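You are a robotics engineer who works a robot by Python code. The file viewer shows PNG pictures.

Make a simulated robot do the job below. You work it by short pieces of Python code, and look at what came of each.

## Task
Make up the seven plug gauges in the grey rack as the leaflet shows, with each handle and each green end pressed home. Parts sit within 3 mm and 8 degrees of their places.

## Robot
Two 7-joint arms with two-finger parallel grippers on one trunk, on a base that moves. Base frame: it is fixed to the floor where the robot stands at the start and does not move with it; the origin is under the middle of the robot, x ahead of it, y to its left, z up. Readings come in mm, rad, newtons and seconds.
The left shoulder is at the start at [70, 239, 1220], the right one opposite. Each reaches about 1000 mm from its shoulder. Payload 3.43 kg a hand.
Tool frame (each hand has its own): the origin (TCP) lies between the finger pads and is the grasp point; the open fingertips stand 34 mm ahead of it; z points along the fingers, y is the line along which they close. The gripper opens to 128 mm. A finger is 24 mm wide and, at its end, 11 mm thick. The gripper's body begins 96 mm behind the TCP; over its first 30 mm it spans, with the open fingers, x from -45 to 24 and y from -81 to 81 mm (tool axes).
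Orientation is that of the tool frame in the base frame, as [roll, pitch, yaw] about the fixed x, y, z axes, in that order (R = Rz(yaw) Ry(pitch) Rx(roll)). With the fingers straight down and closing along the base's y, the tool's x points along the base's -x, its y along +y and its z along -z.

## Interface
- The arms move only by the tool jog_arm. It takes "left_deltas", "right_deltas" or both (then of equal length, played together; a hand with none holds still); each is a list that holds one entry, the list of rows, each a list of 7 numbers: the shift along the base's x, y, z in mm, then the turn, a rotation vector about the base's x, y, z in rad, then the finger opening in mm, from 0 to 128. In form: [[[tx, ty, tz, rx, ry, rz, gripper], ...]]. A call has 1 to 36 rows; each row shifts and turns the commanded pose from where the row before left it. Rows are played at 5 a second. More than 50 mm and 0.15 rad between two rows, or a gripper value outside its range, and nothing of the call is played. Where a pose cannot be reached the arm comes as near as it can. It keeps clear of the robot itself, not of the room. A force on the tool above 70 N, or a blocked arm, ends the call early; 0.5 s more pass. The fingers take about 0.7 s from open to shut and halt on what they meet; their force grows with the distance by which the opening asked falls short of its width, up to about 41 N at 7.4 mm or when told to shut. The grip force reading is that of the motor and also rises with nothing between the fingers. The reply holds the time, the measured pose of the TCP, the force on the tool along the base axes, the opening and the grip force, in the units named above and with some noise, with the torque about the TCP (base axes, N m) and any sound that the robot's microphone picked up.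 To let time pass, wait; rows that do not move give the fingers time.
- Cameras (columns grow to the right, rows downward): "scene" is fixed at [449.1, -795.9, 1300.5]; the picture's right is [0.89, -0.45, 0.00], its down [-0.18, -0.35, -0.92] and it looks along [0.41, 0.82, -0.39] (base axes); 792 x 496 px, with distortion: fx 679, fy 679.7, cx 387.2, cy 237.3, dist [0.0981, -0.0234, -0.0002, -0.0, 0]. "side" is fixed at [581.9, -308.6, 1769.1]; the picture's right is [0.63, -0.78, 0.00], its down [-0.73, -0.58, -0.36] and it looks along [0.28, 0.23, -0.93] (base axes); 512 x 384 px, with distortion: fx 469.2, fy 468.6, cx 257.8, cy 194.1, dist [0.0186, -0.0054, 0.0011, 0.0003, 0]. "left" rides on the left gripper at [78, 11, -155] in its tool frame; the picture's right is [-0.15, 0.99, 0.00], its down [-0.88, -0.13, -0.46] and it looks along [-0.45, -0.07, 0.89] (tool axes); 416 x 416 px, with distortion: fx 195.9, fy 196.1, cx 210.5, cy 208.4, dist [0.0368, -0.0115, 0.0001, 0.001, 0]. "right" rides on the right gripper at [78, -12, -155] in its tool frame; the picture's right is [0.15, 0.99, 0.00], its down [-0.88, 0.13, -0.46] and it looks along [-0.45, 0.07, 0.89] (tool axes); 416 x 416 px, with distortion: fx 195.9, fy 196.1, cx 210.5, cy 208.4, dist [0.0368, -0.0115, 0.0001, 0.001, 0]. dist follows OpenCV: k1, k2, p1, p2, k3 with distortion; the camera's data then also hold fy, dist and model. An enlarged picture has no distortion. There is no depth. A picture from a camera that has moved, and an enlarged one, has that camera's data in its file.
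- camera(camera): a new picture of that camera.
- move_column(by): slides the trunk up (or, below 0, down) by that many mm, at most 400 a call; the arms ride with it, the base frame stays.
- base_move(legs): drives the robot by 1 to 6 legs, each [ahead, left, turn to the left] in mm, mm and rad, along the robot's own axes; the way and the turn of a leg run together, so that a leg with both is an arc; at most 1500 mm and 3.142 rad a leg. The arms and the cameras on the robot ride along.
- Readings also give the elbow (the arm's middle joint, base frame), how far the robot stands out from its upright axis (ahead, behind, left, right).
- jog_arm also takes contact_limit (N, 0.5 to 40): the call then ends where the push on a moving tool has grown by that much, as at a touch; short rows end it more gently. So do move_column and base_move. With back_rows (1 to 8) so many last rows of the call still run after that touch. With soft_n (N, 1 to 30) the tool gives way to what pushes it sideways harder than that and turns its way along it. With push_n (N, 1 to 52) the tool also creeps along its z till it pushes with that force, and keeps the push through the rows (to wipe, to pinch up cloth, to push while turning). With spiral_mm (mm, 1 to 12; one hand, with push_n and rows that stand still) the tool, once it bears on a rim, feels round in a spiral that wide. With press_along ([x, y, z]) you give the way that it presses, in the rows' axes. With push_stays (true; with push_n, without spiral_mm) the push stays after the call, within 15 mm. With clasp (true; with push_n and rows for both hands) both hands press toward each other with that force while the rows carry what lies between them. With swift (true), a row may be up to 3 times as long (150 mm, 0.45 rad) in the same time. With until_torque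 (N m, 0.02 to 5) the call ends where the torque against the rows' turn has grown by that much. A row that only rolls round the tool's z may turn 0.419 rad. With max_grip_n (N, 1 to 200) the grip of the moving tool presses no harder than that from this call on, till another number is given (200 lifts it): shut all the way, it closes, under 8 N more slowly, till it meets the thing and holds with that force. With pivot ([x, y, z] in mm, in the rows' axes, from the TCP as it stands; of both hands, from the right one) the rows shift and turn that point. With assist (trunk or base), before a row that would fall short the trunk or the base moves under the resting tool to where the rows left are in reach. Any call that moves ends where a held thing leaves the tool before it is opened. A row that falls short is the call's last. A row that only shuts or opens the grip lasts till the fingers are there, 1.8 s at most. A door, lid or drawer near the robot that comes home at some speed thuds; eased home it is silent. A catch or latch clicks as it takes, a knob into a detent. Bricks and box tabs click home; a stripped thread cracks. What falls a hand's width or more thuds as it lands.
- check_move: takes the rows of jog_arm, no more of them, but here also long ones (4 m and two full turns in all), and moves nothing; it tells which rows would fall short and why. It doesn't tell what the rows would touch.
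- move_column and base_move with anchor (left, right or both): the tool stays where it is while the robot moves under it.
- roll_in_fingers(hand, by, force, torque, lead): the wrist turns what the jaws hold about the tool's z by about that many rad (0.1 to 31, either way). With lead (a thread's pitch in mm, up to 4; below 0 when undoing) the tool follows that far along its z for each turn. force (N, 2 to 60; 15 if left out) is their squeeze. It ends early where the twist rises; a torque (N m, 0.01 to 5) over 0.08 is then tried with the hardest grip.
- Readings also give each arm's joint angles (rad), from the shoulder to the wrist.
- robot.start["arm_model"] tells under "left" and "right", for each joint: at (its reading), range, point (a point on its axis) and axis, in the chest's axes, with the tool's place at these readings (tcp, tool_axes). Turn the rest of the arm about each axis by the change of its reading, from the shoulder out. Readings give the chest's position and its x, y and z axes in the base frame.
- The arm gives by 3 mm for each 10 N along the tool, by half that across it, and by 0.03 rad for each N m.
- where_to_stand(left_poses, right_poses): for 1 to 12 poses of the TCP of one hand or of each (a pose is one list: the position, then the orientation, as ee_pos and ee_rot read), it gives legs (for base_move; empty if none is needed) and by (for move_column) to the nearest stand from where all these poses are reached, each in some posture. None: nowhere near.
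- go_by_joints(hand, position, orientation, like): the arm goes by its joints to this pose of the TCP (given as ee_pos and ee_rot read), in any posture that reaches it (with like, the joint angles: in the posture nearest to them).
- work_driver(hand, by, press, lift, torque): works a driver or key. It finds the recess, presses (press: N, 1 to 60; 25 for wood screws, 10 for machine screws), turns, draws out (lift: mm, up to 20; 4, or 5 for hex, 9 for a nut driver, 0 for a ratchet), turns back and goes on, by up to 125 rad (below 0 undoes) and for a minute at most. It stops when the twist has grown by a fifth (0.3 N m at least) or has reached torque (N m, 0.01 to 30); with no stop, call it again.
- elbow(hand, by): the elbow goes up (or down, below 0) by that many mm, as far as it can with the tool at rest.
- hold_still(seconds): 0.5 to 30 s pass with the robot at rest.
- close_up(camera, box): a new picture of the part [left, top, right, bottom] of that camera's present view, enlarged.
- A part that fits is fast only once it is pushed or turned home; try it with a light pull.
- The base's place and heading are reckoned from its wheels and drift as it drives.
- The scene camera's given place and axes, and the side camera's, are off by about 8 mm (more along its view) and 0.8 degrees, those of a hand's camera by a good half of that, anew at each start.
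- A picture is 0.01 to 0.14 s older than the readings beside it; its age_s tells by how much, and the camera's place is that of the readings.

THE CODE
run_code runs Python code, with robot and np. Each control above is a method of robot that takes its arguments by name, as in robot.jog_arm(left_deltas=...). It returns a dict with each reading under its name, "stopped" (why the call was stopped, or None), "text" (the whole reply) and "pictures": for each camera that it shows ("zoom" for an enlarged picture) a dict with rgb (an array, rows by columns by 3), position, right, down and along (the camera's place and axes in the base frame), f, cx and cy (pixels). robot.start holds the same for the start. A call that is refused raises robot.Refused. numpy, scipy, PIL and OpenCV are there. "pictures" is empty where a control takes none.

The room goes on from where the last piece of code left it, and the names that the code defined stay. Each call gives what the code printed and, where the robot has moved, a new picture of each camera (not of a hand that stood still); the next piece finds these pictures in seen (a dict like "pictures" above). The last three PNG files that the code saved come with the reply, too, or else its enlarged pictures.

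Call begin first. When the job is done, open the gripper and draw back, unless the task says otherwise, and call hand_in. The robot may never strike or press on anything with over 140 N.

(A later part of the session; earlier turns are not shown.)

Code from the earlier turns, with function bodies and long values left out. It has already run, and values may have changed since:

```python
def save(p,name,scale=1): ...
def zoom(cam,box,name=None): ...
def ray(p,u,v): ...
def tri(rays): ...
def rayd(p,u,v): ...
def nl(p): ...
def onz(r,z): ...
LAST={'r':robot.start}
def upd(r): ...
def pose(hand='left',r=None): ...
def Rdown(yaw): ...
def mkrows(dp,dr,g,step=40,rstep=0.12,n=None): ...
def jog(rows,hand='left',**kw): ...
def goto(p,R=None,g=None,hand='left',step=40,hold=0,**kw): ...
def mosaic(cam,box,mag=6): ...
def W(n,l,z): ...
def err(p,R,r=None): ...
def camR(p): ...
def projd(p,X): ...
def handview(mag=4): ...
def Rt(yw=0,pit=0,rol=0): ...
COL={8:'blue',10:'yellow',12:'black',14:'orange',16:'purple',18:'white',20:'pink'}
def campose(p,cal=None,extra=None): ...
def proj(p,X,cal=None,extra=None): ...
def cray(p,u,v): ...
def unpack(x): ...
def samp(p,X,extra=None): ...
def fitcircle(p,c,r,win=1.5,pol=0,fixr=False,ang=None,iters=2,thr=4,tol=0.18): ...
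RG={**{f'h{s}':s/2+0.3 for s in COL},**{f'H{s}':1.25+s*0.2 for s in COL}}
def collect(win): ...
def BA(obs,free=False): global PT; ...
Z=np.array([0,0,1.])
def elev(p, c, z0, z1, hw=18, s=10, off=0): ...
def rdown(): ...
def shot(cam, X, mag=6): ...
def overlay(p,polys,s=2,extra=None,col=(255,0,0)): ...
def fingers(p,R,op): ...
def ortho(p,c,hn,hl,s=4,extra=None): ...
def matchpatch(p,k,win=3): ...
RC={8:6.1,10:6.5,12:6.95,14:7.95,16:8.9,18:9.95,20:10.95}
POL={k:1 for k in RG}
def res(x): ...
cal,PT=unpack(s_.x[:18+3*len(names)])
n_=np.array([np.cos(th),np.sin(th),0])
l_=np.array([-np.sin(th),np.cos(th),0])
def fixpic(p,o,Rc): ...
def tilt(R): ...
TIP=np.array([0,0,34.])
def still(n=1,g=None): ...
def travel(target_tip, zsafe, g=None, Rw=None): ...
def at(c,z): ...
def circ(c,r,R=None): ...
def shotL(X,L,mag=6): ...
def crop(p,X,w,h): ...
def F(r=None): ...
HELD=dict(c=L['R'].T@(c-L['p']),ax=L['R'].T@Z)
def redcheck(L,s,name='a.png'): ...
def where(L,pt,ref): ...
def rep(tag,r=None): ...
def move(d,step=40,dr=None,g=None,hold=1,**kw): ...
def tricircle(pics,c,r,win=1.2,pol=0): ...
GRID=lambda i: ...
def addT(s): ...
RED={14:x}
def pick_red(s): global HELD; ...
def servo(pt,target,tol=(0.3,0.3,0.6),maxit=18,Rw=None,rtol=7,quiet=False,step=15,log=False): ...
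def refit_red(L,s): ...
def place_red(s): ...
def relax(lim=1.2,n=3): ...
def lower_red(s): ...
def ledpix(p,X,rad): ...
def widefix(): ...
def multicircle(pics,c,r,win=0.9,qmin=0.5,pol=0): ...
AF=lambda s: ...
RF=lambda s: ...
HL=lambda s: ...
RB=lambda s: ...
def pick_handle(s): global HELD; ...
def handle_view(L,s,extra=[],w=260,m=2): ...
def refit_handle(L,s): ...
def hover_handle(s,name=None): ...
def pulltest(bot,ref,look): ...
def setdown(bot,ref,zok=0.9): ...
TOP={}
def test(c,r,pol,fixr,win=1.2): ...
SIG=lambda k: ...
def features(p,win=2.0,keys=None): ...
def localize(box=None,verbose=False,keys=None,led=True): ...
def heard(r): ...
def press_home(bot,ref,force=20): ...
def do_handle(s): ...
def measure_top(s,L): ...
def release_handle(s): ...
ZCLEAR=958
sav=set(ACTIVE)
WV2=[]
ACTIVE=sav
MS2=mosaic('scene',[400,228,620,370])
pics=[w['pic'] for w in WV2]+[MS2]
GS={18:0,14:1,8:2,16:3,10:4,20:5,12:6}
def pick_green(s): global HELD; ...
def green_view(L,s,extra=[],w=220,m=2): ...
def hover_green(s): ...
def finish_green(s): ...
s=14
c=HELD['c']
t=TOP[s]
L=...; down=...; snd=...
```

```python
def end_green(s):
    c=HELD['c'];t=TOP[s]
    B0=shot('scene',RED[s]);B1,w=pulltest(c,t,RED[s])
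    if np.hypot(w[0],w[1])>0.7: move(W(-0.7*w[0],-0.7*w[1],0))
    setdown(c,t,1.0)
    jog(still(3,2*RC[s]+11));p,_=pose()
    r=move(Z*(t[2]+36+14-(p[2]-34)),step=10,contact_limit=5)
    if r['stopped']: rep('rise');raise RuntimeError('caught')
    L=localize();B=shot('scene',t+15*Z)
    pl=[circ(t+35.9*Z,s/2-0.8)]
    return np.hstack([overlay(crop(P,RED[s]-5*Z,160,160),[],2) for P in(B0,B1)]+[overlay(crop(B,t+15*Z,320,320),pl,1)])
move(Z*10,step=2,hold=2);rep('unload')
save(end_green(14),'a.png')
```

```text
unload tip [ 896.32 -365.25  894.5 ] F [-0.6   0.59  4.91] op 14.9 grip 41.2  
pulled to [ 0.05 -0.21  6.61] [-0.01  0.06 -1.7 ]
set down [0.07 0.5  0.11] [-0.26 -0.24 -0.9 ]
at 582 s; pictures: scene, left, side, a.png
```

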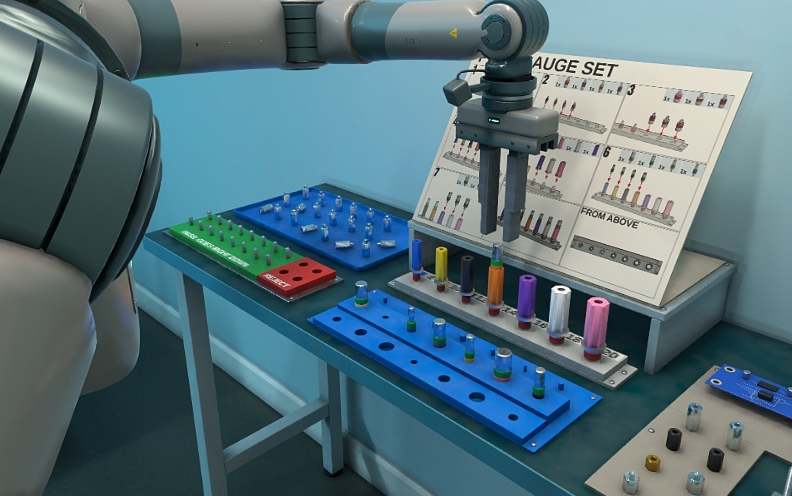

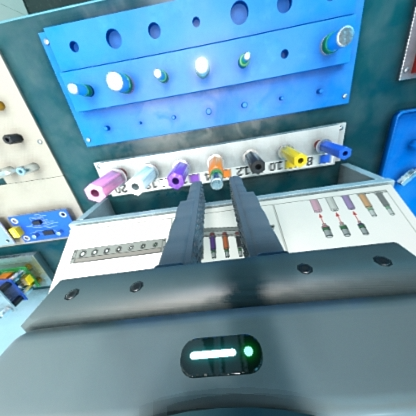

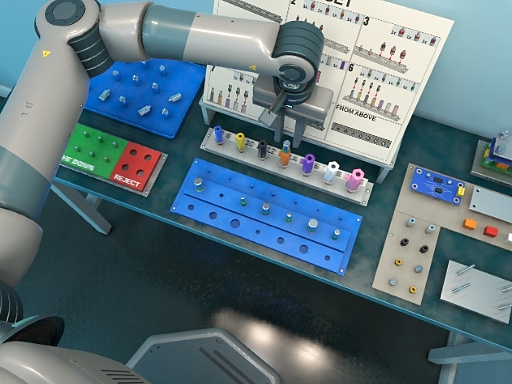

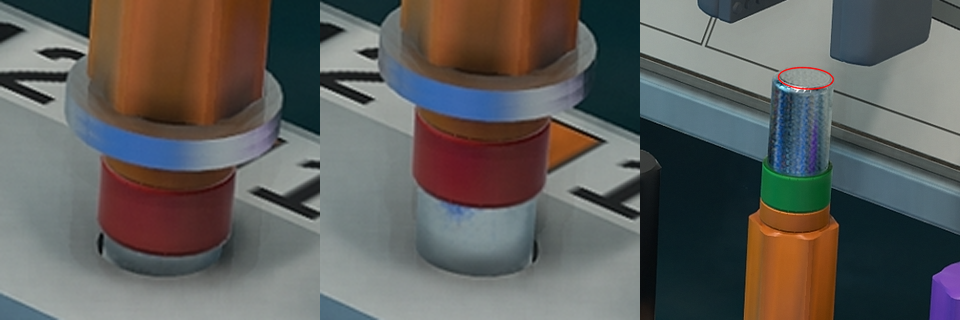

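```python
def pulltest(bot,ref,look):
    for k in range(12):
        L=localize();w=where(L,bot,ref)
        if w[2]>2.3: break
        f=F();r=move(Z*(2.0 if f[2]<6 else 3.5),step=1.2,hold=2)
        if F()[2]<-6: print('held back',F());break
    print('pulled to',w,F())
    return shot('scene',look),w
def press_green(s):
    c=HELD['c'];t=TOP[s];snd=[]
    for k in range(4):
        L=localize();w=where(L,c,t)
        r=move(-Z*(w[2]-2),step=1.5,contact_limit=5+k);snd+=heard(r)
        L=localize();w=where(L,c,t);print('  gap',w,F(),snd)
        if w[2]<8: break
        if np.hypot(w[0],w[1])>1.5 or (k>=1 and w[2]>12): raise RuntimeError('on the rim')
        relax()
    if w[2]>8: raise RuntimeError('not down')
    down=0;log=[]
    for k in range(22):
        d=W(*np.clip(-0.5*w[:2]*(np.abs(w[:2])>0.5),-0.5,0.5),-2);down+=2
        r=move(d,step=1,hold=3);snd+=heard(r);L=localize();w=where(L,c,t);log.append((round(float(w[2]),1),round(float(F()[2]))))
        if F()[2]>34 or r['stopped'] or w[2]<-1.2 or np.hypot(w[0],w[1])>2.5 or (snd and w[2]<0.9 and F()[2]>17): break
    print('  pressed',log,w,F(),snd)
    move(Z*F()[2]*0.3,step=2,hold=2)
    if not snd or w[2]>0.9: raise RuntimeError('no snap')
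def do_green(s):
    pick_green(s);im0=hover_green(s)
    try: press_green(s)
    except RuntimeError:
        save(np.vstack([im0,green_view(localize(),s,[circ(TOP[s],RB(s))],m=3)[2]]),'a.png');raise
    return end_green(s)
save(do_green(12),'a.png')
```

```text
servo 2 left over [ 0.44 -0.06 -0.6 ] tilt [-0.3   1.64 -1.78] n 3 0.06
shut tip [ 778.23 -519.92  821.2 ] F [0.01 0.14 0.05] op 12.5 grip 40.8  
servo 8 left over [ 0.14 -0.25 -0.03] tilt [ 2.45 -1.77  3.78] n 9 0.17
  gap [-1.04 -0.5   5.77] [-0.69 -0.21 -0.2 ] []
  pressed [(5.7, 2), (5.5, 7), (4.6, 9), (1.5, 8), (0.3, 9), (0.2, 14), (0.1, 17)] [ 0.78 -0.79  0.13] [-0.9   0.11 17.21] ['heard: snap']
pulled to [-0.55  1.34  3.86] [ 0.39 -0.62 -1.4 ]
set down [ 0.61 -0.27  0.48] [ 0.3  -0.41  0.01]
at 623 s; pictures: scene, left, side, a.png
```

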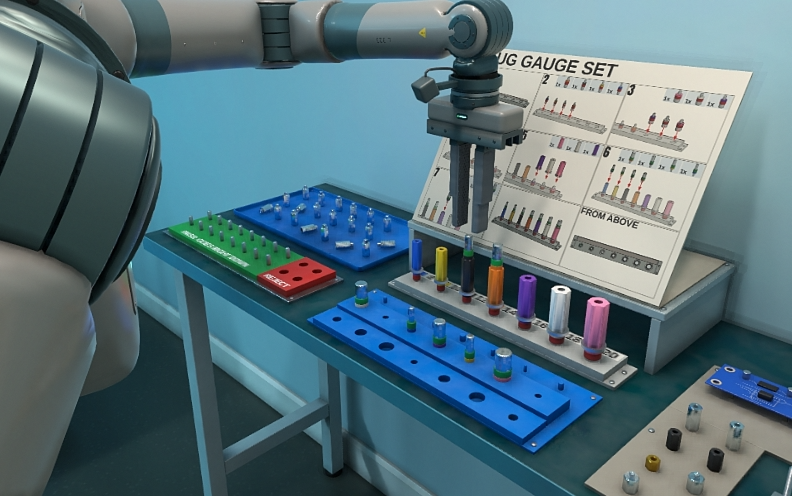

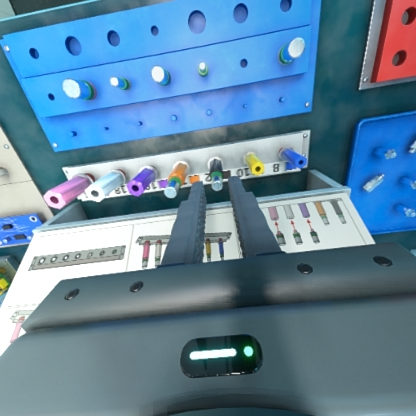

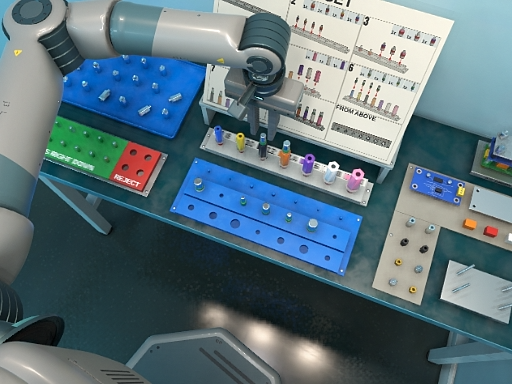

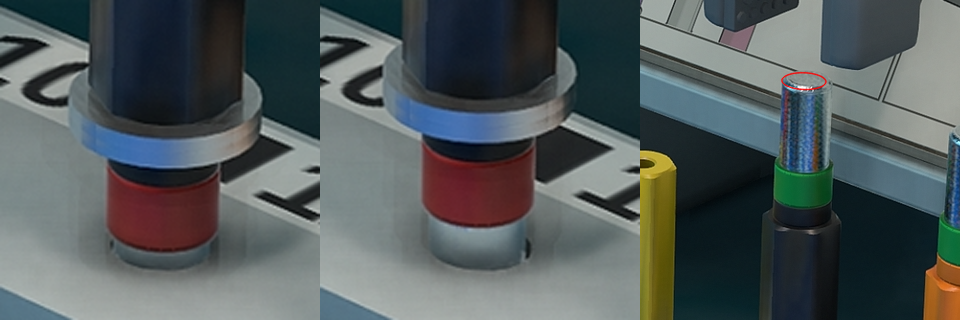

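```python
ims=[]
for s in(10,8): ims.append(do_green(s))
save(np.vstack(ims),'a.png')
```

```text
servo 1 left over [ 0.43  0.05 -0.57] tilt [ 1.88 -1.04  3.84] n 6 0.01
shut tip [ 778.11 -415.12  821.  ] F [-0.22  0.27 -0.12] op 11.5 grip 41.4  
servo 3 left over [-0.16 -0.17 -0.18] tilt [1.6  0.14 3.79] n 6 0.13
  gap [-1.15  0.02  6.22] [-0.15 -0.48 -0.2 ] []
  pressed [(6.0, 4), (5.5, 8), (4.6, 10), (1.4, 8), (0.6, 10), (0.5, 13), (0.3, 16), (0.5, 20)] [ 0.12 -0.7   0.46] [-0.23  0.65 20.08] ['heard: snap']
pulled to [-0.35  0.79  2.91] [-0.39  0.13 -0.43]
set down [0.04 0.3  0.66] [ 0.2  -0.34  0.66]
servo 1 left over [-0.31  0.1   0.23] tilt [1.46 0.16 3.84] n 5 0.02
shut tip [ 778.09 -312.44  820.3 ] F [-0.45  0.01  0.06] op 11.5 grip 41.1  
[weak fix 1 0.18 True ] [weak fix 1 0.23 True ] [weak fix 1 0.07 True ] [weak fix 0 9 True ] [weak fix 1 0.12 True ] [weak fix 1 0.19 True ] [weak fix 1 0.12 True ] [weak fix 1 0.14 True ] [weak fix 1 0.13 True ] [weak fix 1 0.15 True ] [weak fix 0 9 True ] [weak fix 1 0.09 True ] servo 11 left over [ 0.43 -0.05 -0.06] tilt [ 2.05 -0.85  3.16] n 1 0.09
[weak fix 1 0.09 True ] [weak fix 1 0.13 True ]   gap [0.91 1.79 5.79] [-0.83  0.36  0.2 ] []
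[weak fix 1 0.03 True ] [weak fix 0 9 True ] [weak fix 1 0.06 True ] [weak fix 1 0.11 True ] [weak fix 1 0.04 True ] [weak fix 1 0.17 True ] [weak fix 1 0.13 True ] [weak fix 1 0.02 True ]   pressed [(5.5, 2), (5.6, 7), (4.6, 9), (1.2, 8), (0.3, 8), (0.1, 12), (0.1, 12), (-0.1, 19)] [ 0.99 -0.58 -0.11] [-0.71  0.42 18.6 ] ['heard: snap']
[weak fix 0 9 True ] [weak fix 1 0.04 True ] [weak fix 1 0.16 True ] [weak fix 1 0.12 True ] pulled to [0.29 0.21 2.31] [ 0.08 -0.32 -0.83]
[weak fix 1 0.09 True ] set down [0.16 1.12 0.27] [-0.   -0.93  0.38]
at 701 s; pictures: scene, left, side, a.png
```

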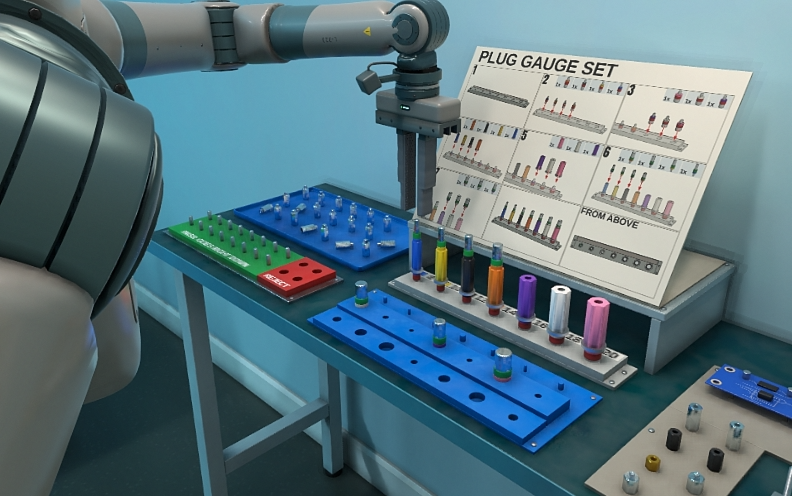

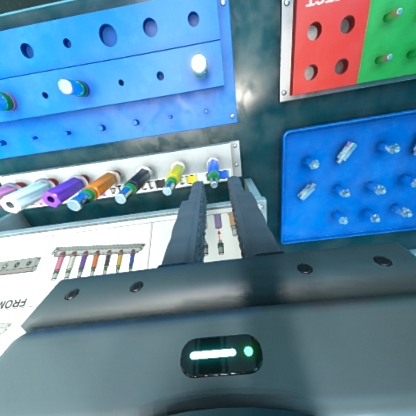

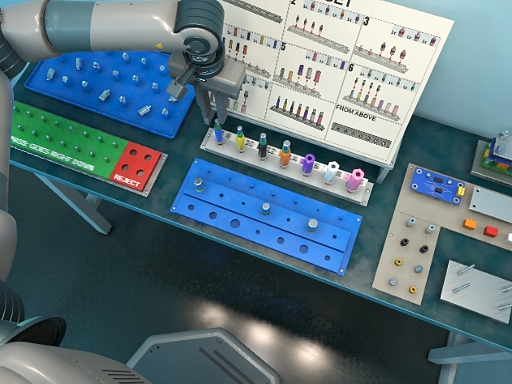

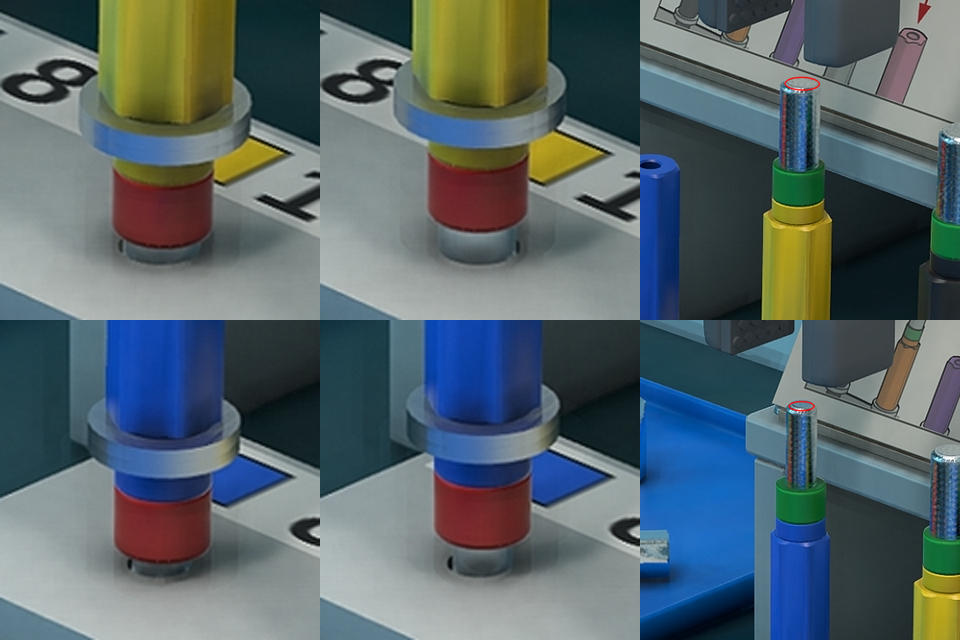

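```python
def addU(s):
    k=f'U{s}';c=W(778.86,GRID(GS[s]),817.1);B=shot('scene',c);o=fitcircle(B,c,0.2*s+1.6,1.2,pol=1,iters=3)
    print(k,nl(o['c']-c),round(o['r'],2),round(o['q'],2))
    PT[k]=c;RG[k]=o['r'];POL[k]=1;ACTIVE.add(k)
for s in(8,10,12,14): addU(s)
BOX=[92,6,342,256]
localize(verbose=True)
im=do_green(16);addU(16);save(im,'a.png')
```

```text
U8 [-0.1  -0.11  0.  ] 3.33 0.97
U10 [-0.07 -0.05  0.  ] 3.73 0.99
U12 [ 0.07 -0.01  0.  ] 4.14 0.96
U14 [-0.15 -0.02  0.  ] 4.55 0.99
loc 6 0.05 ['G18', 'T12', 'T16', 'T20', 'U14', 'U8'] [ 897.46 -205.56  968.11] read [ 897.22 -206.08  967.8 ] [-0.19 -0.17]
servo 9 left over [ 0.27 -0.08 -0.27] tilt [ 5.34  1.57 -3.38] n 8 0.03
shut tip [ 778.9  -362.87  820.9 ] F [-0.29 -0.18  0.29] op 17.2 grip 41.3  
servo 5 left over [-0.26 -0.   -0.62] tilt [-2.56  2.36  3.6 ] n 7 0.06
  gap [ 0.1  -0.24  5.66] [ 0.4   0.61 -0.3 ] []
  pressed [(5.6, 3), (5.6, 6), (4.5, 9), (1.8, 8), (0.4, 8), (0.2, 13), (0.2, 16), (0.1, 21)] [ 0.31 -0.56  0.14] [-0.47  0.82 20.59] ['heard: snap']
pulled to [-0.06 -0.1   3.79] [ 0.2   0.08 -1.47]
set down [0.09 0.4  0.33] [-0.35 -0.57 -0.22]
U16 [0.02 0.01 0.  ] 4.92 1.0
at 743 s; pictures: scene, left, side, a.png
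```

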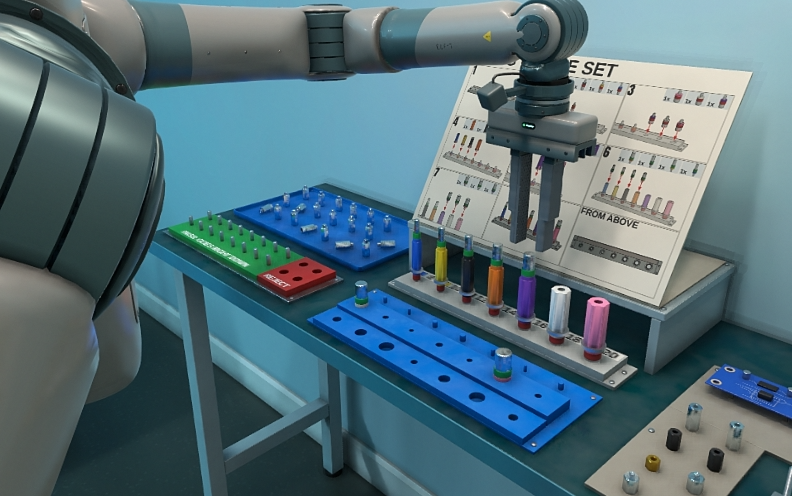

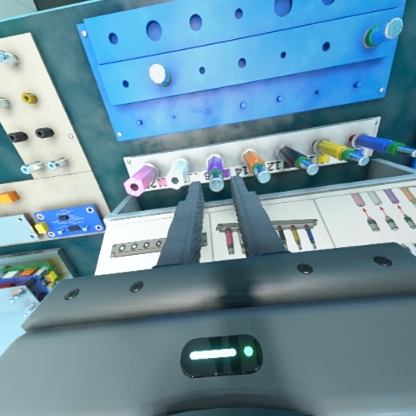

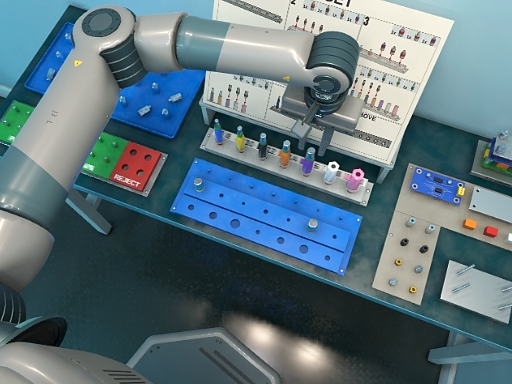

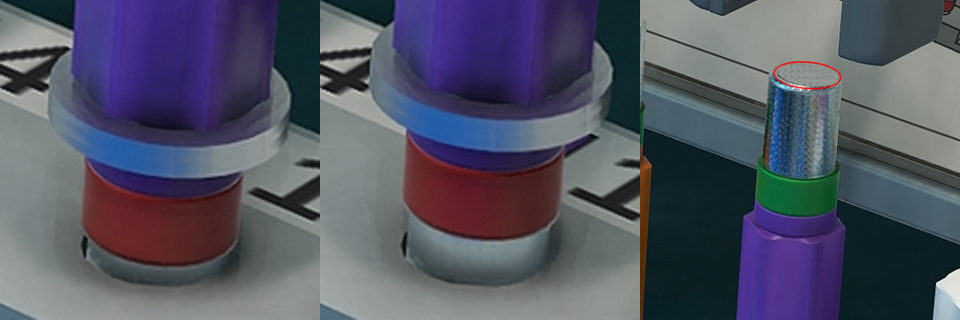

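```python
ims=[]
for s in(18,20): ims.append(do_green(s));addU(s)
save(np.vstack(ims),'a.png')
```

```text
servo 2 left over [-0.61 -0.13  0.04] tilt [-3.05  1.17  2.02] n 5 0.06
shut tip [ 779.37 -207.86  821.5 ] F [-0.11 -0.37  0.11] op 19.0 grip 40.7  
servo 10 left over [ 0.2   0.24 -0.26] tilt [-2.55  1.86  1.54] n 6 0.07
  gap [0.88 0.07 6.06] [-0.29  0.09 -0.3 ] []
  pressed [(6.0, 2), (5.4, 7), (5.1, 8), (2.5, 7), (0.5, 7), (0.5, 12), (0.4, 16), (0.4, 21)] [ 0.12 -0.11  0.38] [-0.98  0.66 20.87] ['heard: snap']
pulled to [-0.38  0.95  3.42] [-0.3  -0.87 -2.38]
set down [-0.01 -0.96  0.67] [0.71 0.3  0.25]
U18 [-0.08 -0.03  0.  ] 5.3 0.94
servo 7 left over [ 0.47  0.25 -0.16] tilt [ 6.4   2.18 -4.2 ] n 7 0.04
shut tip [ 778.76 -468.85  821.5 ] F [-0.1  -0.06  0.02] op 20.7 grip 40.8  
servo 12 left over [-0.35 -0.17 -0.26] tilt [-1.13 -2.38  3.53] n 3 0.04
  gap [ 0.47 -0.63  5.97] [ 0.59  0.24 -1.9 ] []
  pressed [(6.0, 2), (5.7, 6), (4.9, 8), (1.8, 7), (0.5, 8), (0.5, 13), (0.5, 14), (0.5, 18)] [-0.2  -0.15  0.46] [ 0.22  1.09 17.99] ['heard: snap']
pulled to [-0.44  0.67  2.95] [-0.01  0.04 -2.84]
set down [-0.27 -0.38  0.56] [0.46 0.72 0.43]
U20 [-0.04 -0.01  0.  ] 5.75 1.0
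at 832 s; pictures: scene, left, side, a.png
```

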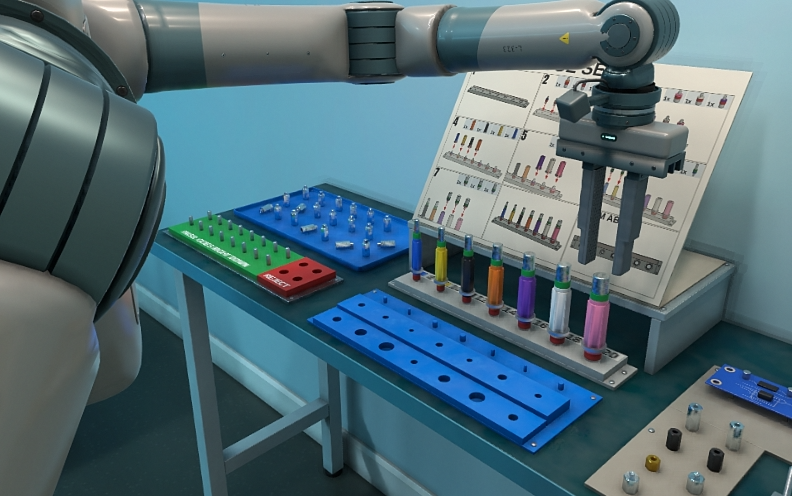

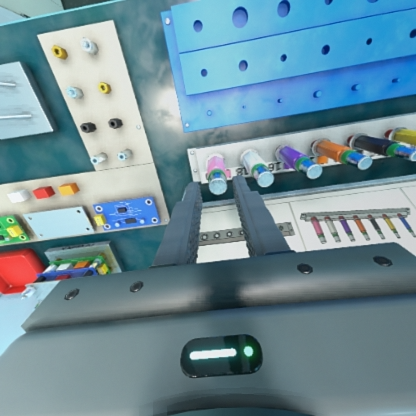

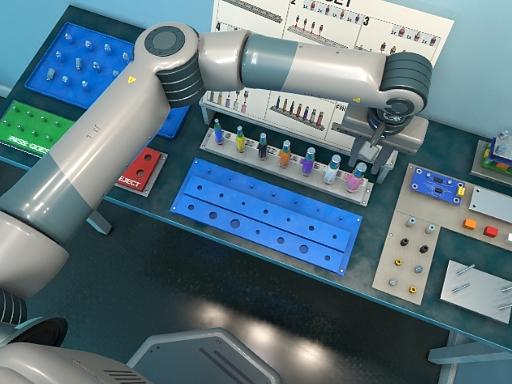

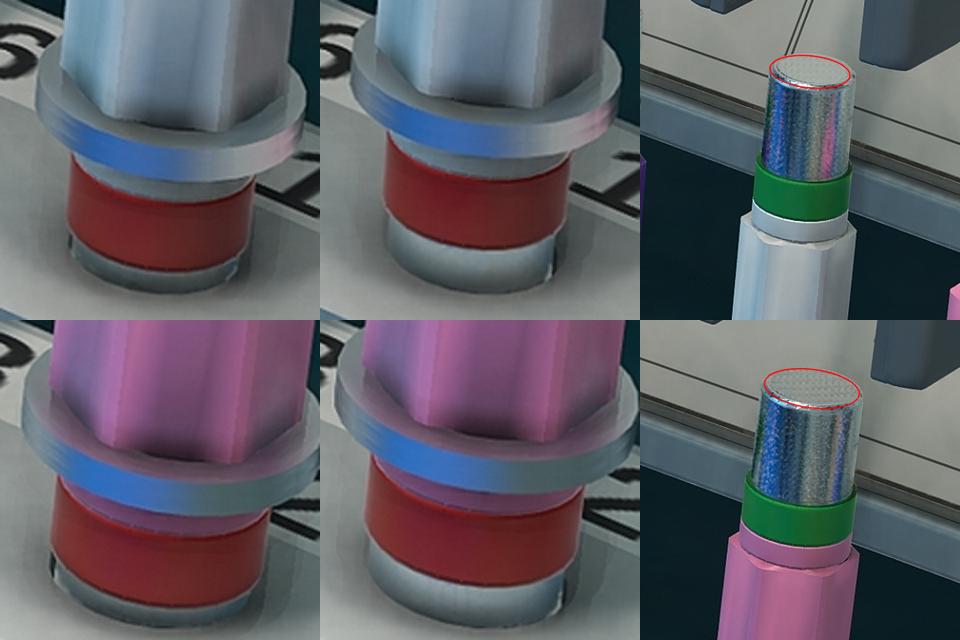

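```python
move(Z*35,step=15);jog(still(4,128))
FW=[]
for l in(-490,-363,-235):
    travel(W(905,l,985),980,g=128);FW.append(widefix())
travel(W(700,-250,1010),985,g=128)
print(LAST['r']['text'][:420])
MS3=mosaic('scene',[385,205,645,395]);MT3=mosaic('side',[198,108,378,208])
pics=[w['pic'] for w in FW]+[MS3,MT3]
def hexa(c,s,a0=0):
    a=a0+np.arange(6)*np.pi/3;return c+AF(s)/np.sqrt(3)*(np.cos(a)[:,None]*n_+np.sin(a)[:,None]*l_)
tiles=[]
for s in COL:
    h=PT[f'h{s}'];top=at(h,833.15+HL(s)+35.9)
    x,k,e=multicircle(pics,top,s/2-0.9,1.6,0.45);print(s,'green top off by',nl(x-top) if x is not None else None,k,round(e,2))
    P=FW[0 if s>=18 else 1 if s>=12 else 2]['pic'];c=at(h,833.15+HL(s)-0.8)
    tiles.append(overlay(crop(P,c-8*Z,100,130),[hexa(c,s),hexa(at(h,837.2),s)],2,col=(255,255,0)))
save(np.hstack(tiles),'b.png');save(MS3,'a.png')
```

```text
time: 841.7
left_ee_pos: [742.8, -39.4, 1045.8]
left_ee_rot: [3.137, 0.006, -2.842]
left_contact_force: [1.0, -1.1, -0.2]
left_moment: [-0.02, 0.0, 0.05]
left_opening: 127.8
left_grip_force: 0.1
left_joint angles: [1.552, 0.833, -1.306, 2.456, -1.389, 1.744, -1.203]
left_elbow: [729.3, 291.2, 1219.9]
right_ee_pos: [550.4, -622.8, 497.3]
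right_ee_rot: [3.14, -0.006, 3.138]
right_contact_force: [1.2, -0.1, -0.5]
right_
8 green top off by [0.73 0.38 0.15] 4 0.09
10 green top off by [0.02 0.15 0.38] 5 0.23
12 green top off by [ 0.56 -0.42  0.59] 5 0.4
14 green top off by [0.47 0.08 0.44] 4 0.28
16 green top off by [1.06 0.49 0.33] 4 0.23
18 green top off by [ 1.56 -0.07 -0.24] 3 0.25
20 green top off by [-0.45 -0.36  0.79] 3 0.05
at 842 s; pictures: scene, left, side, b.png, a.png
```

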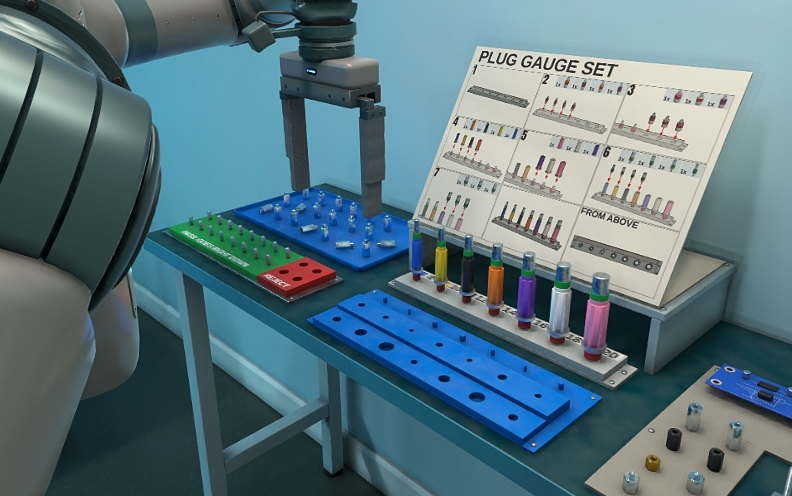

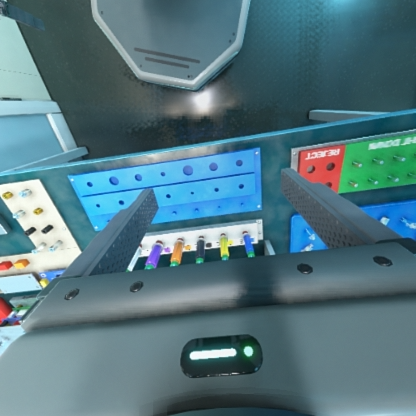

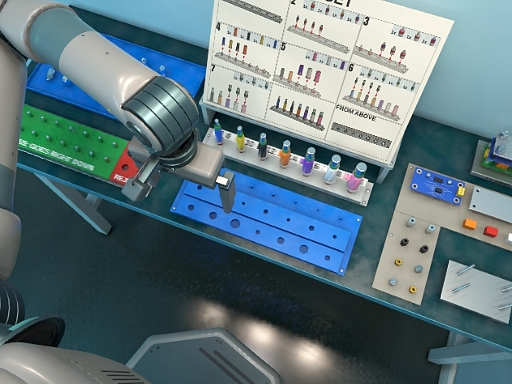

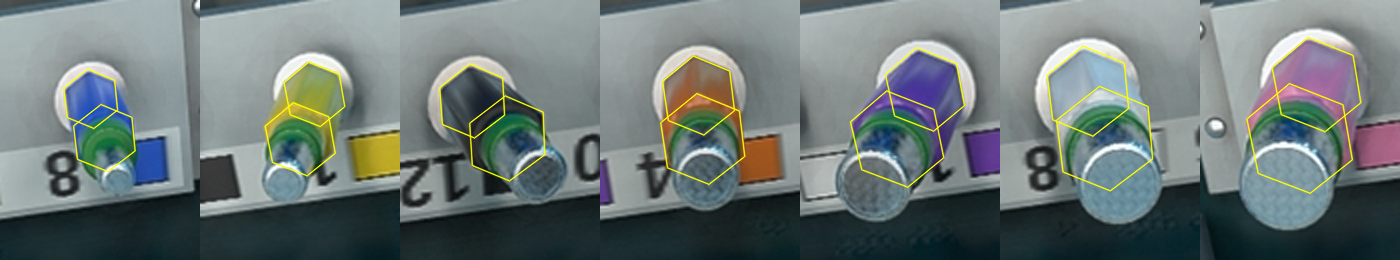

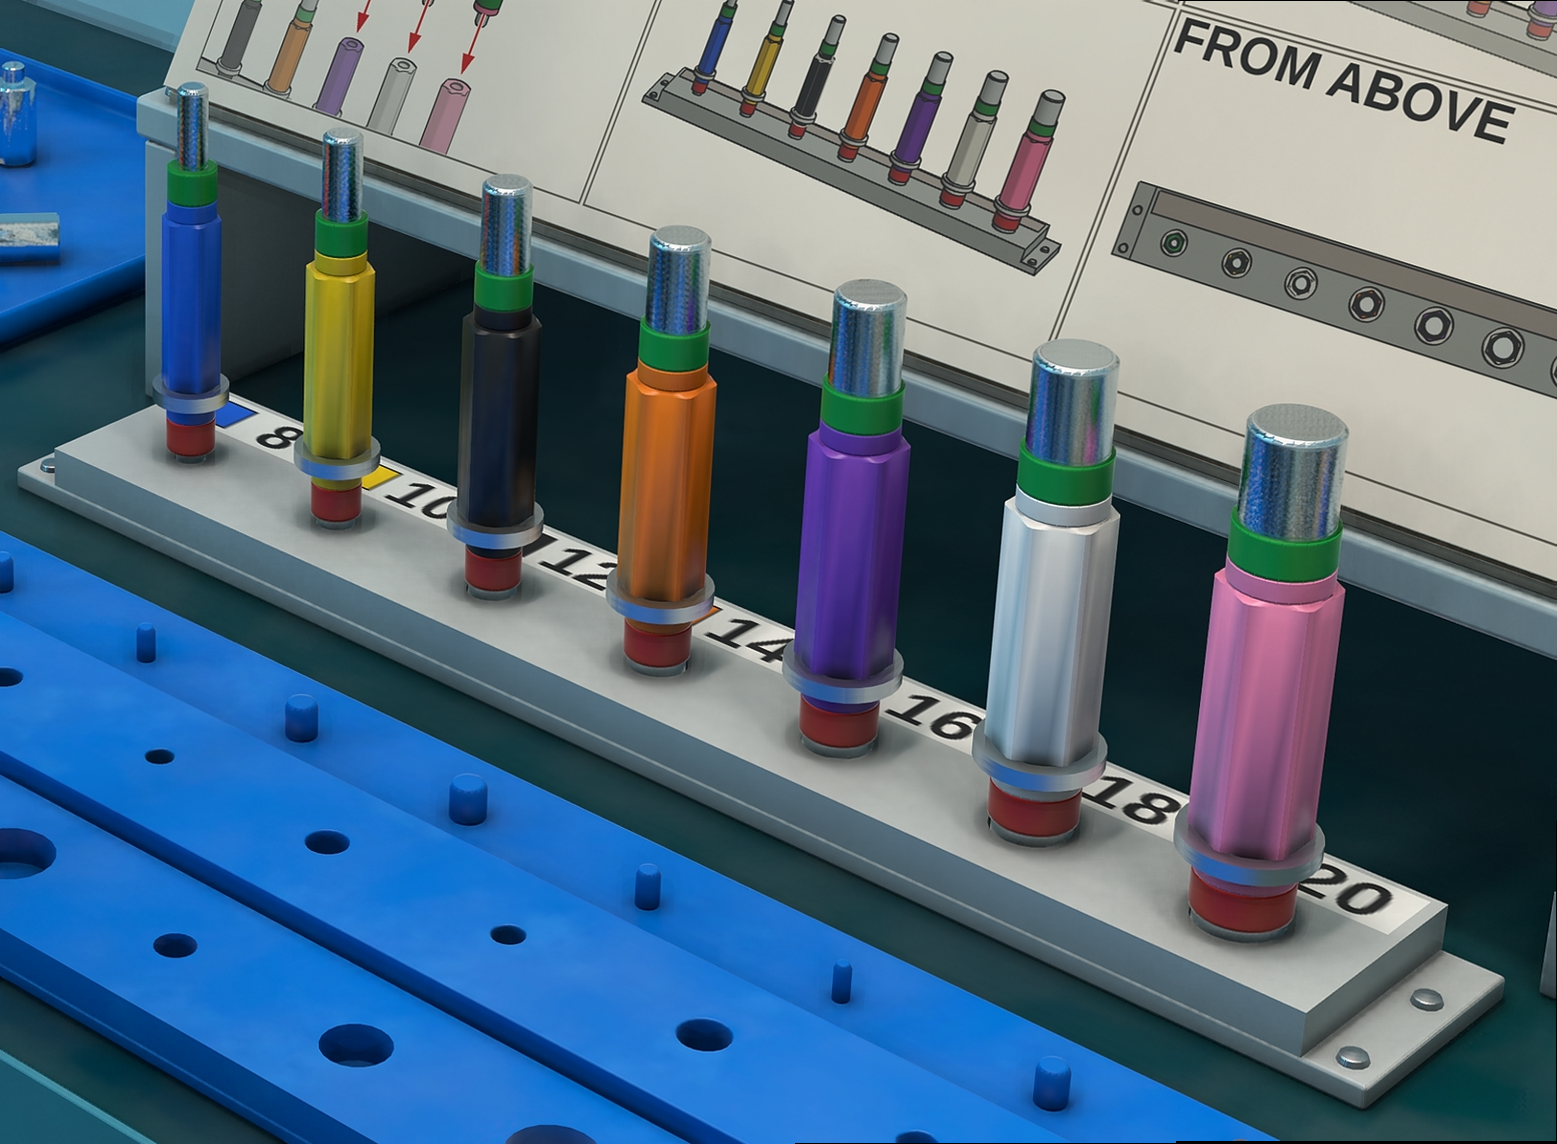

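Request:
hand_in()

```text
Handed in.
```

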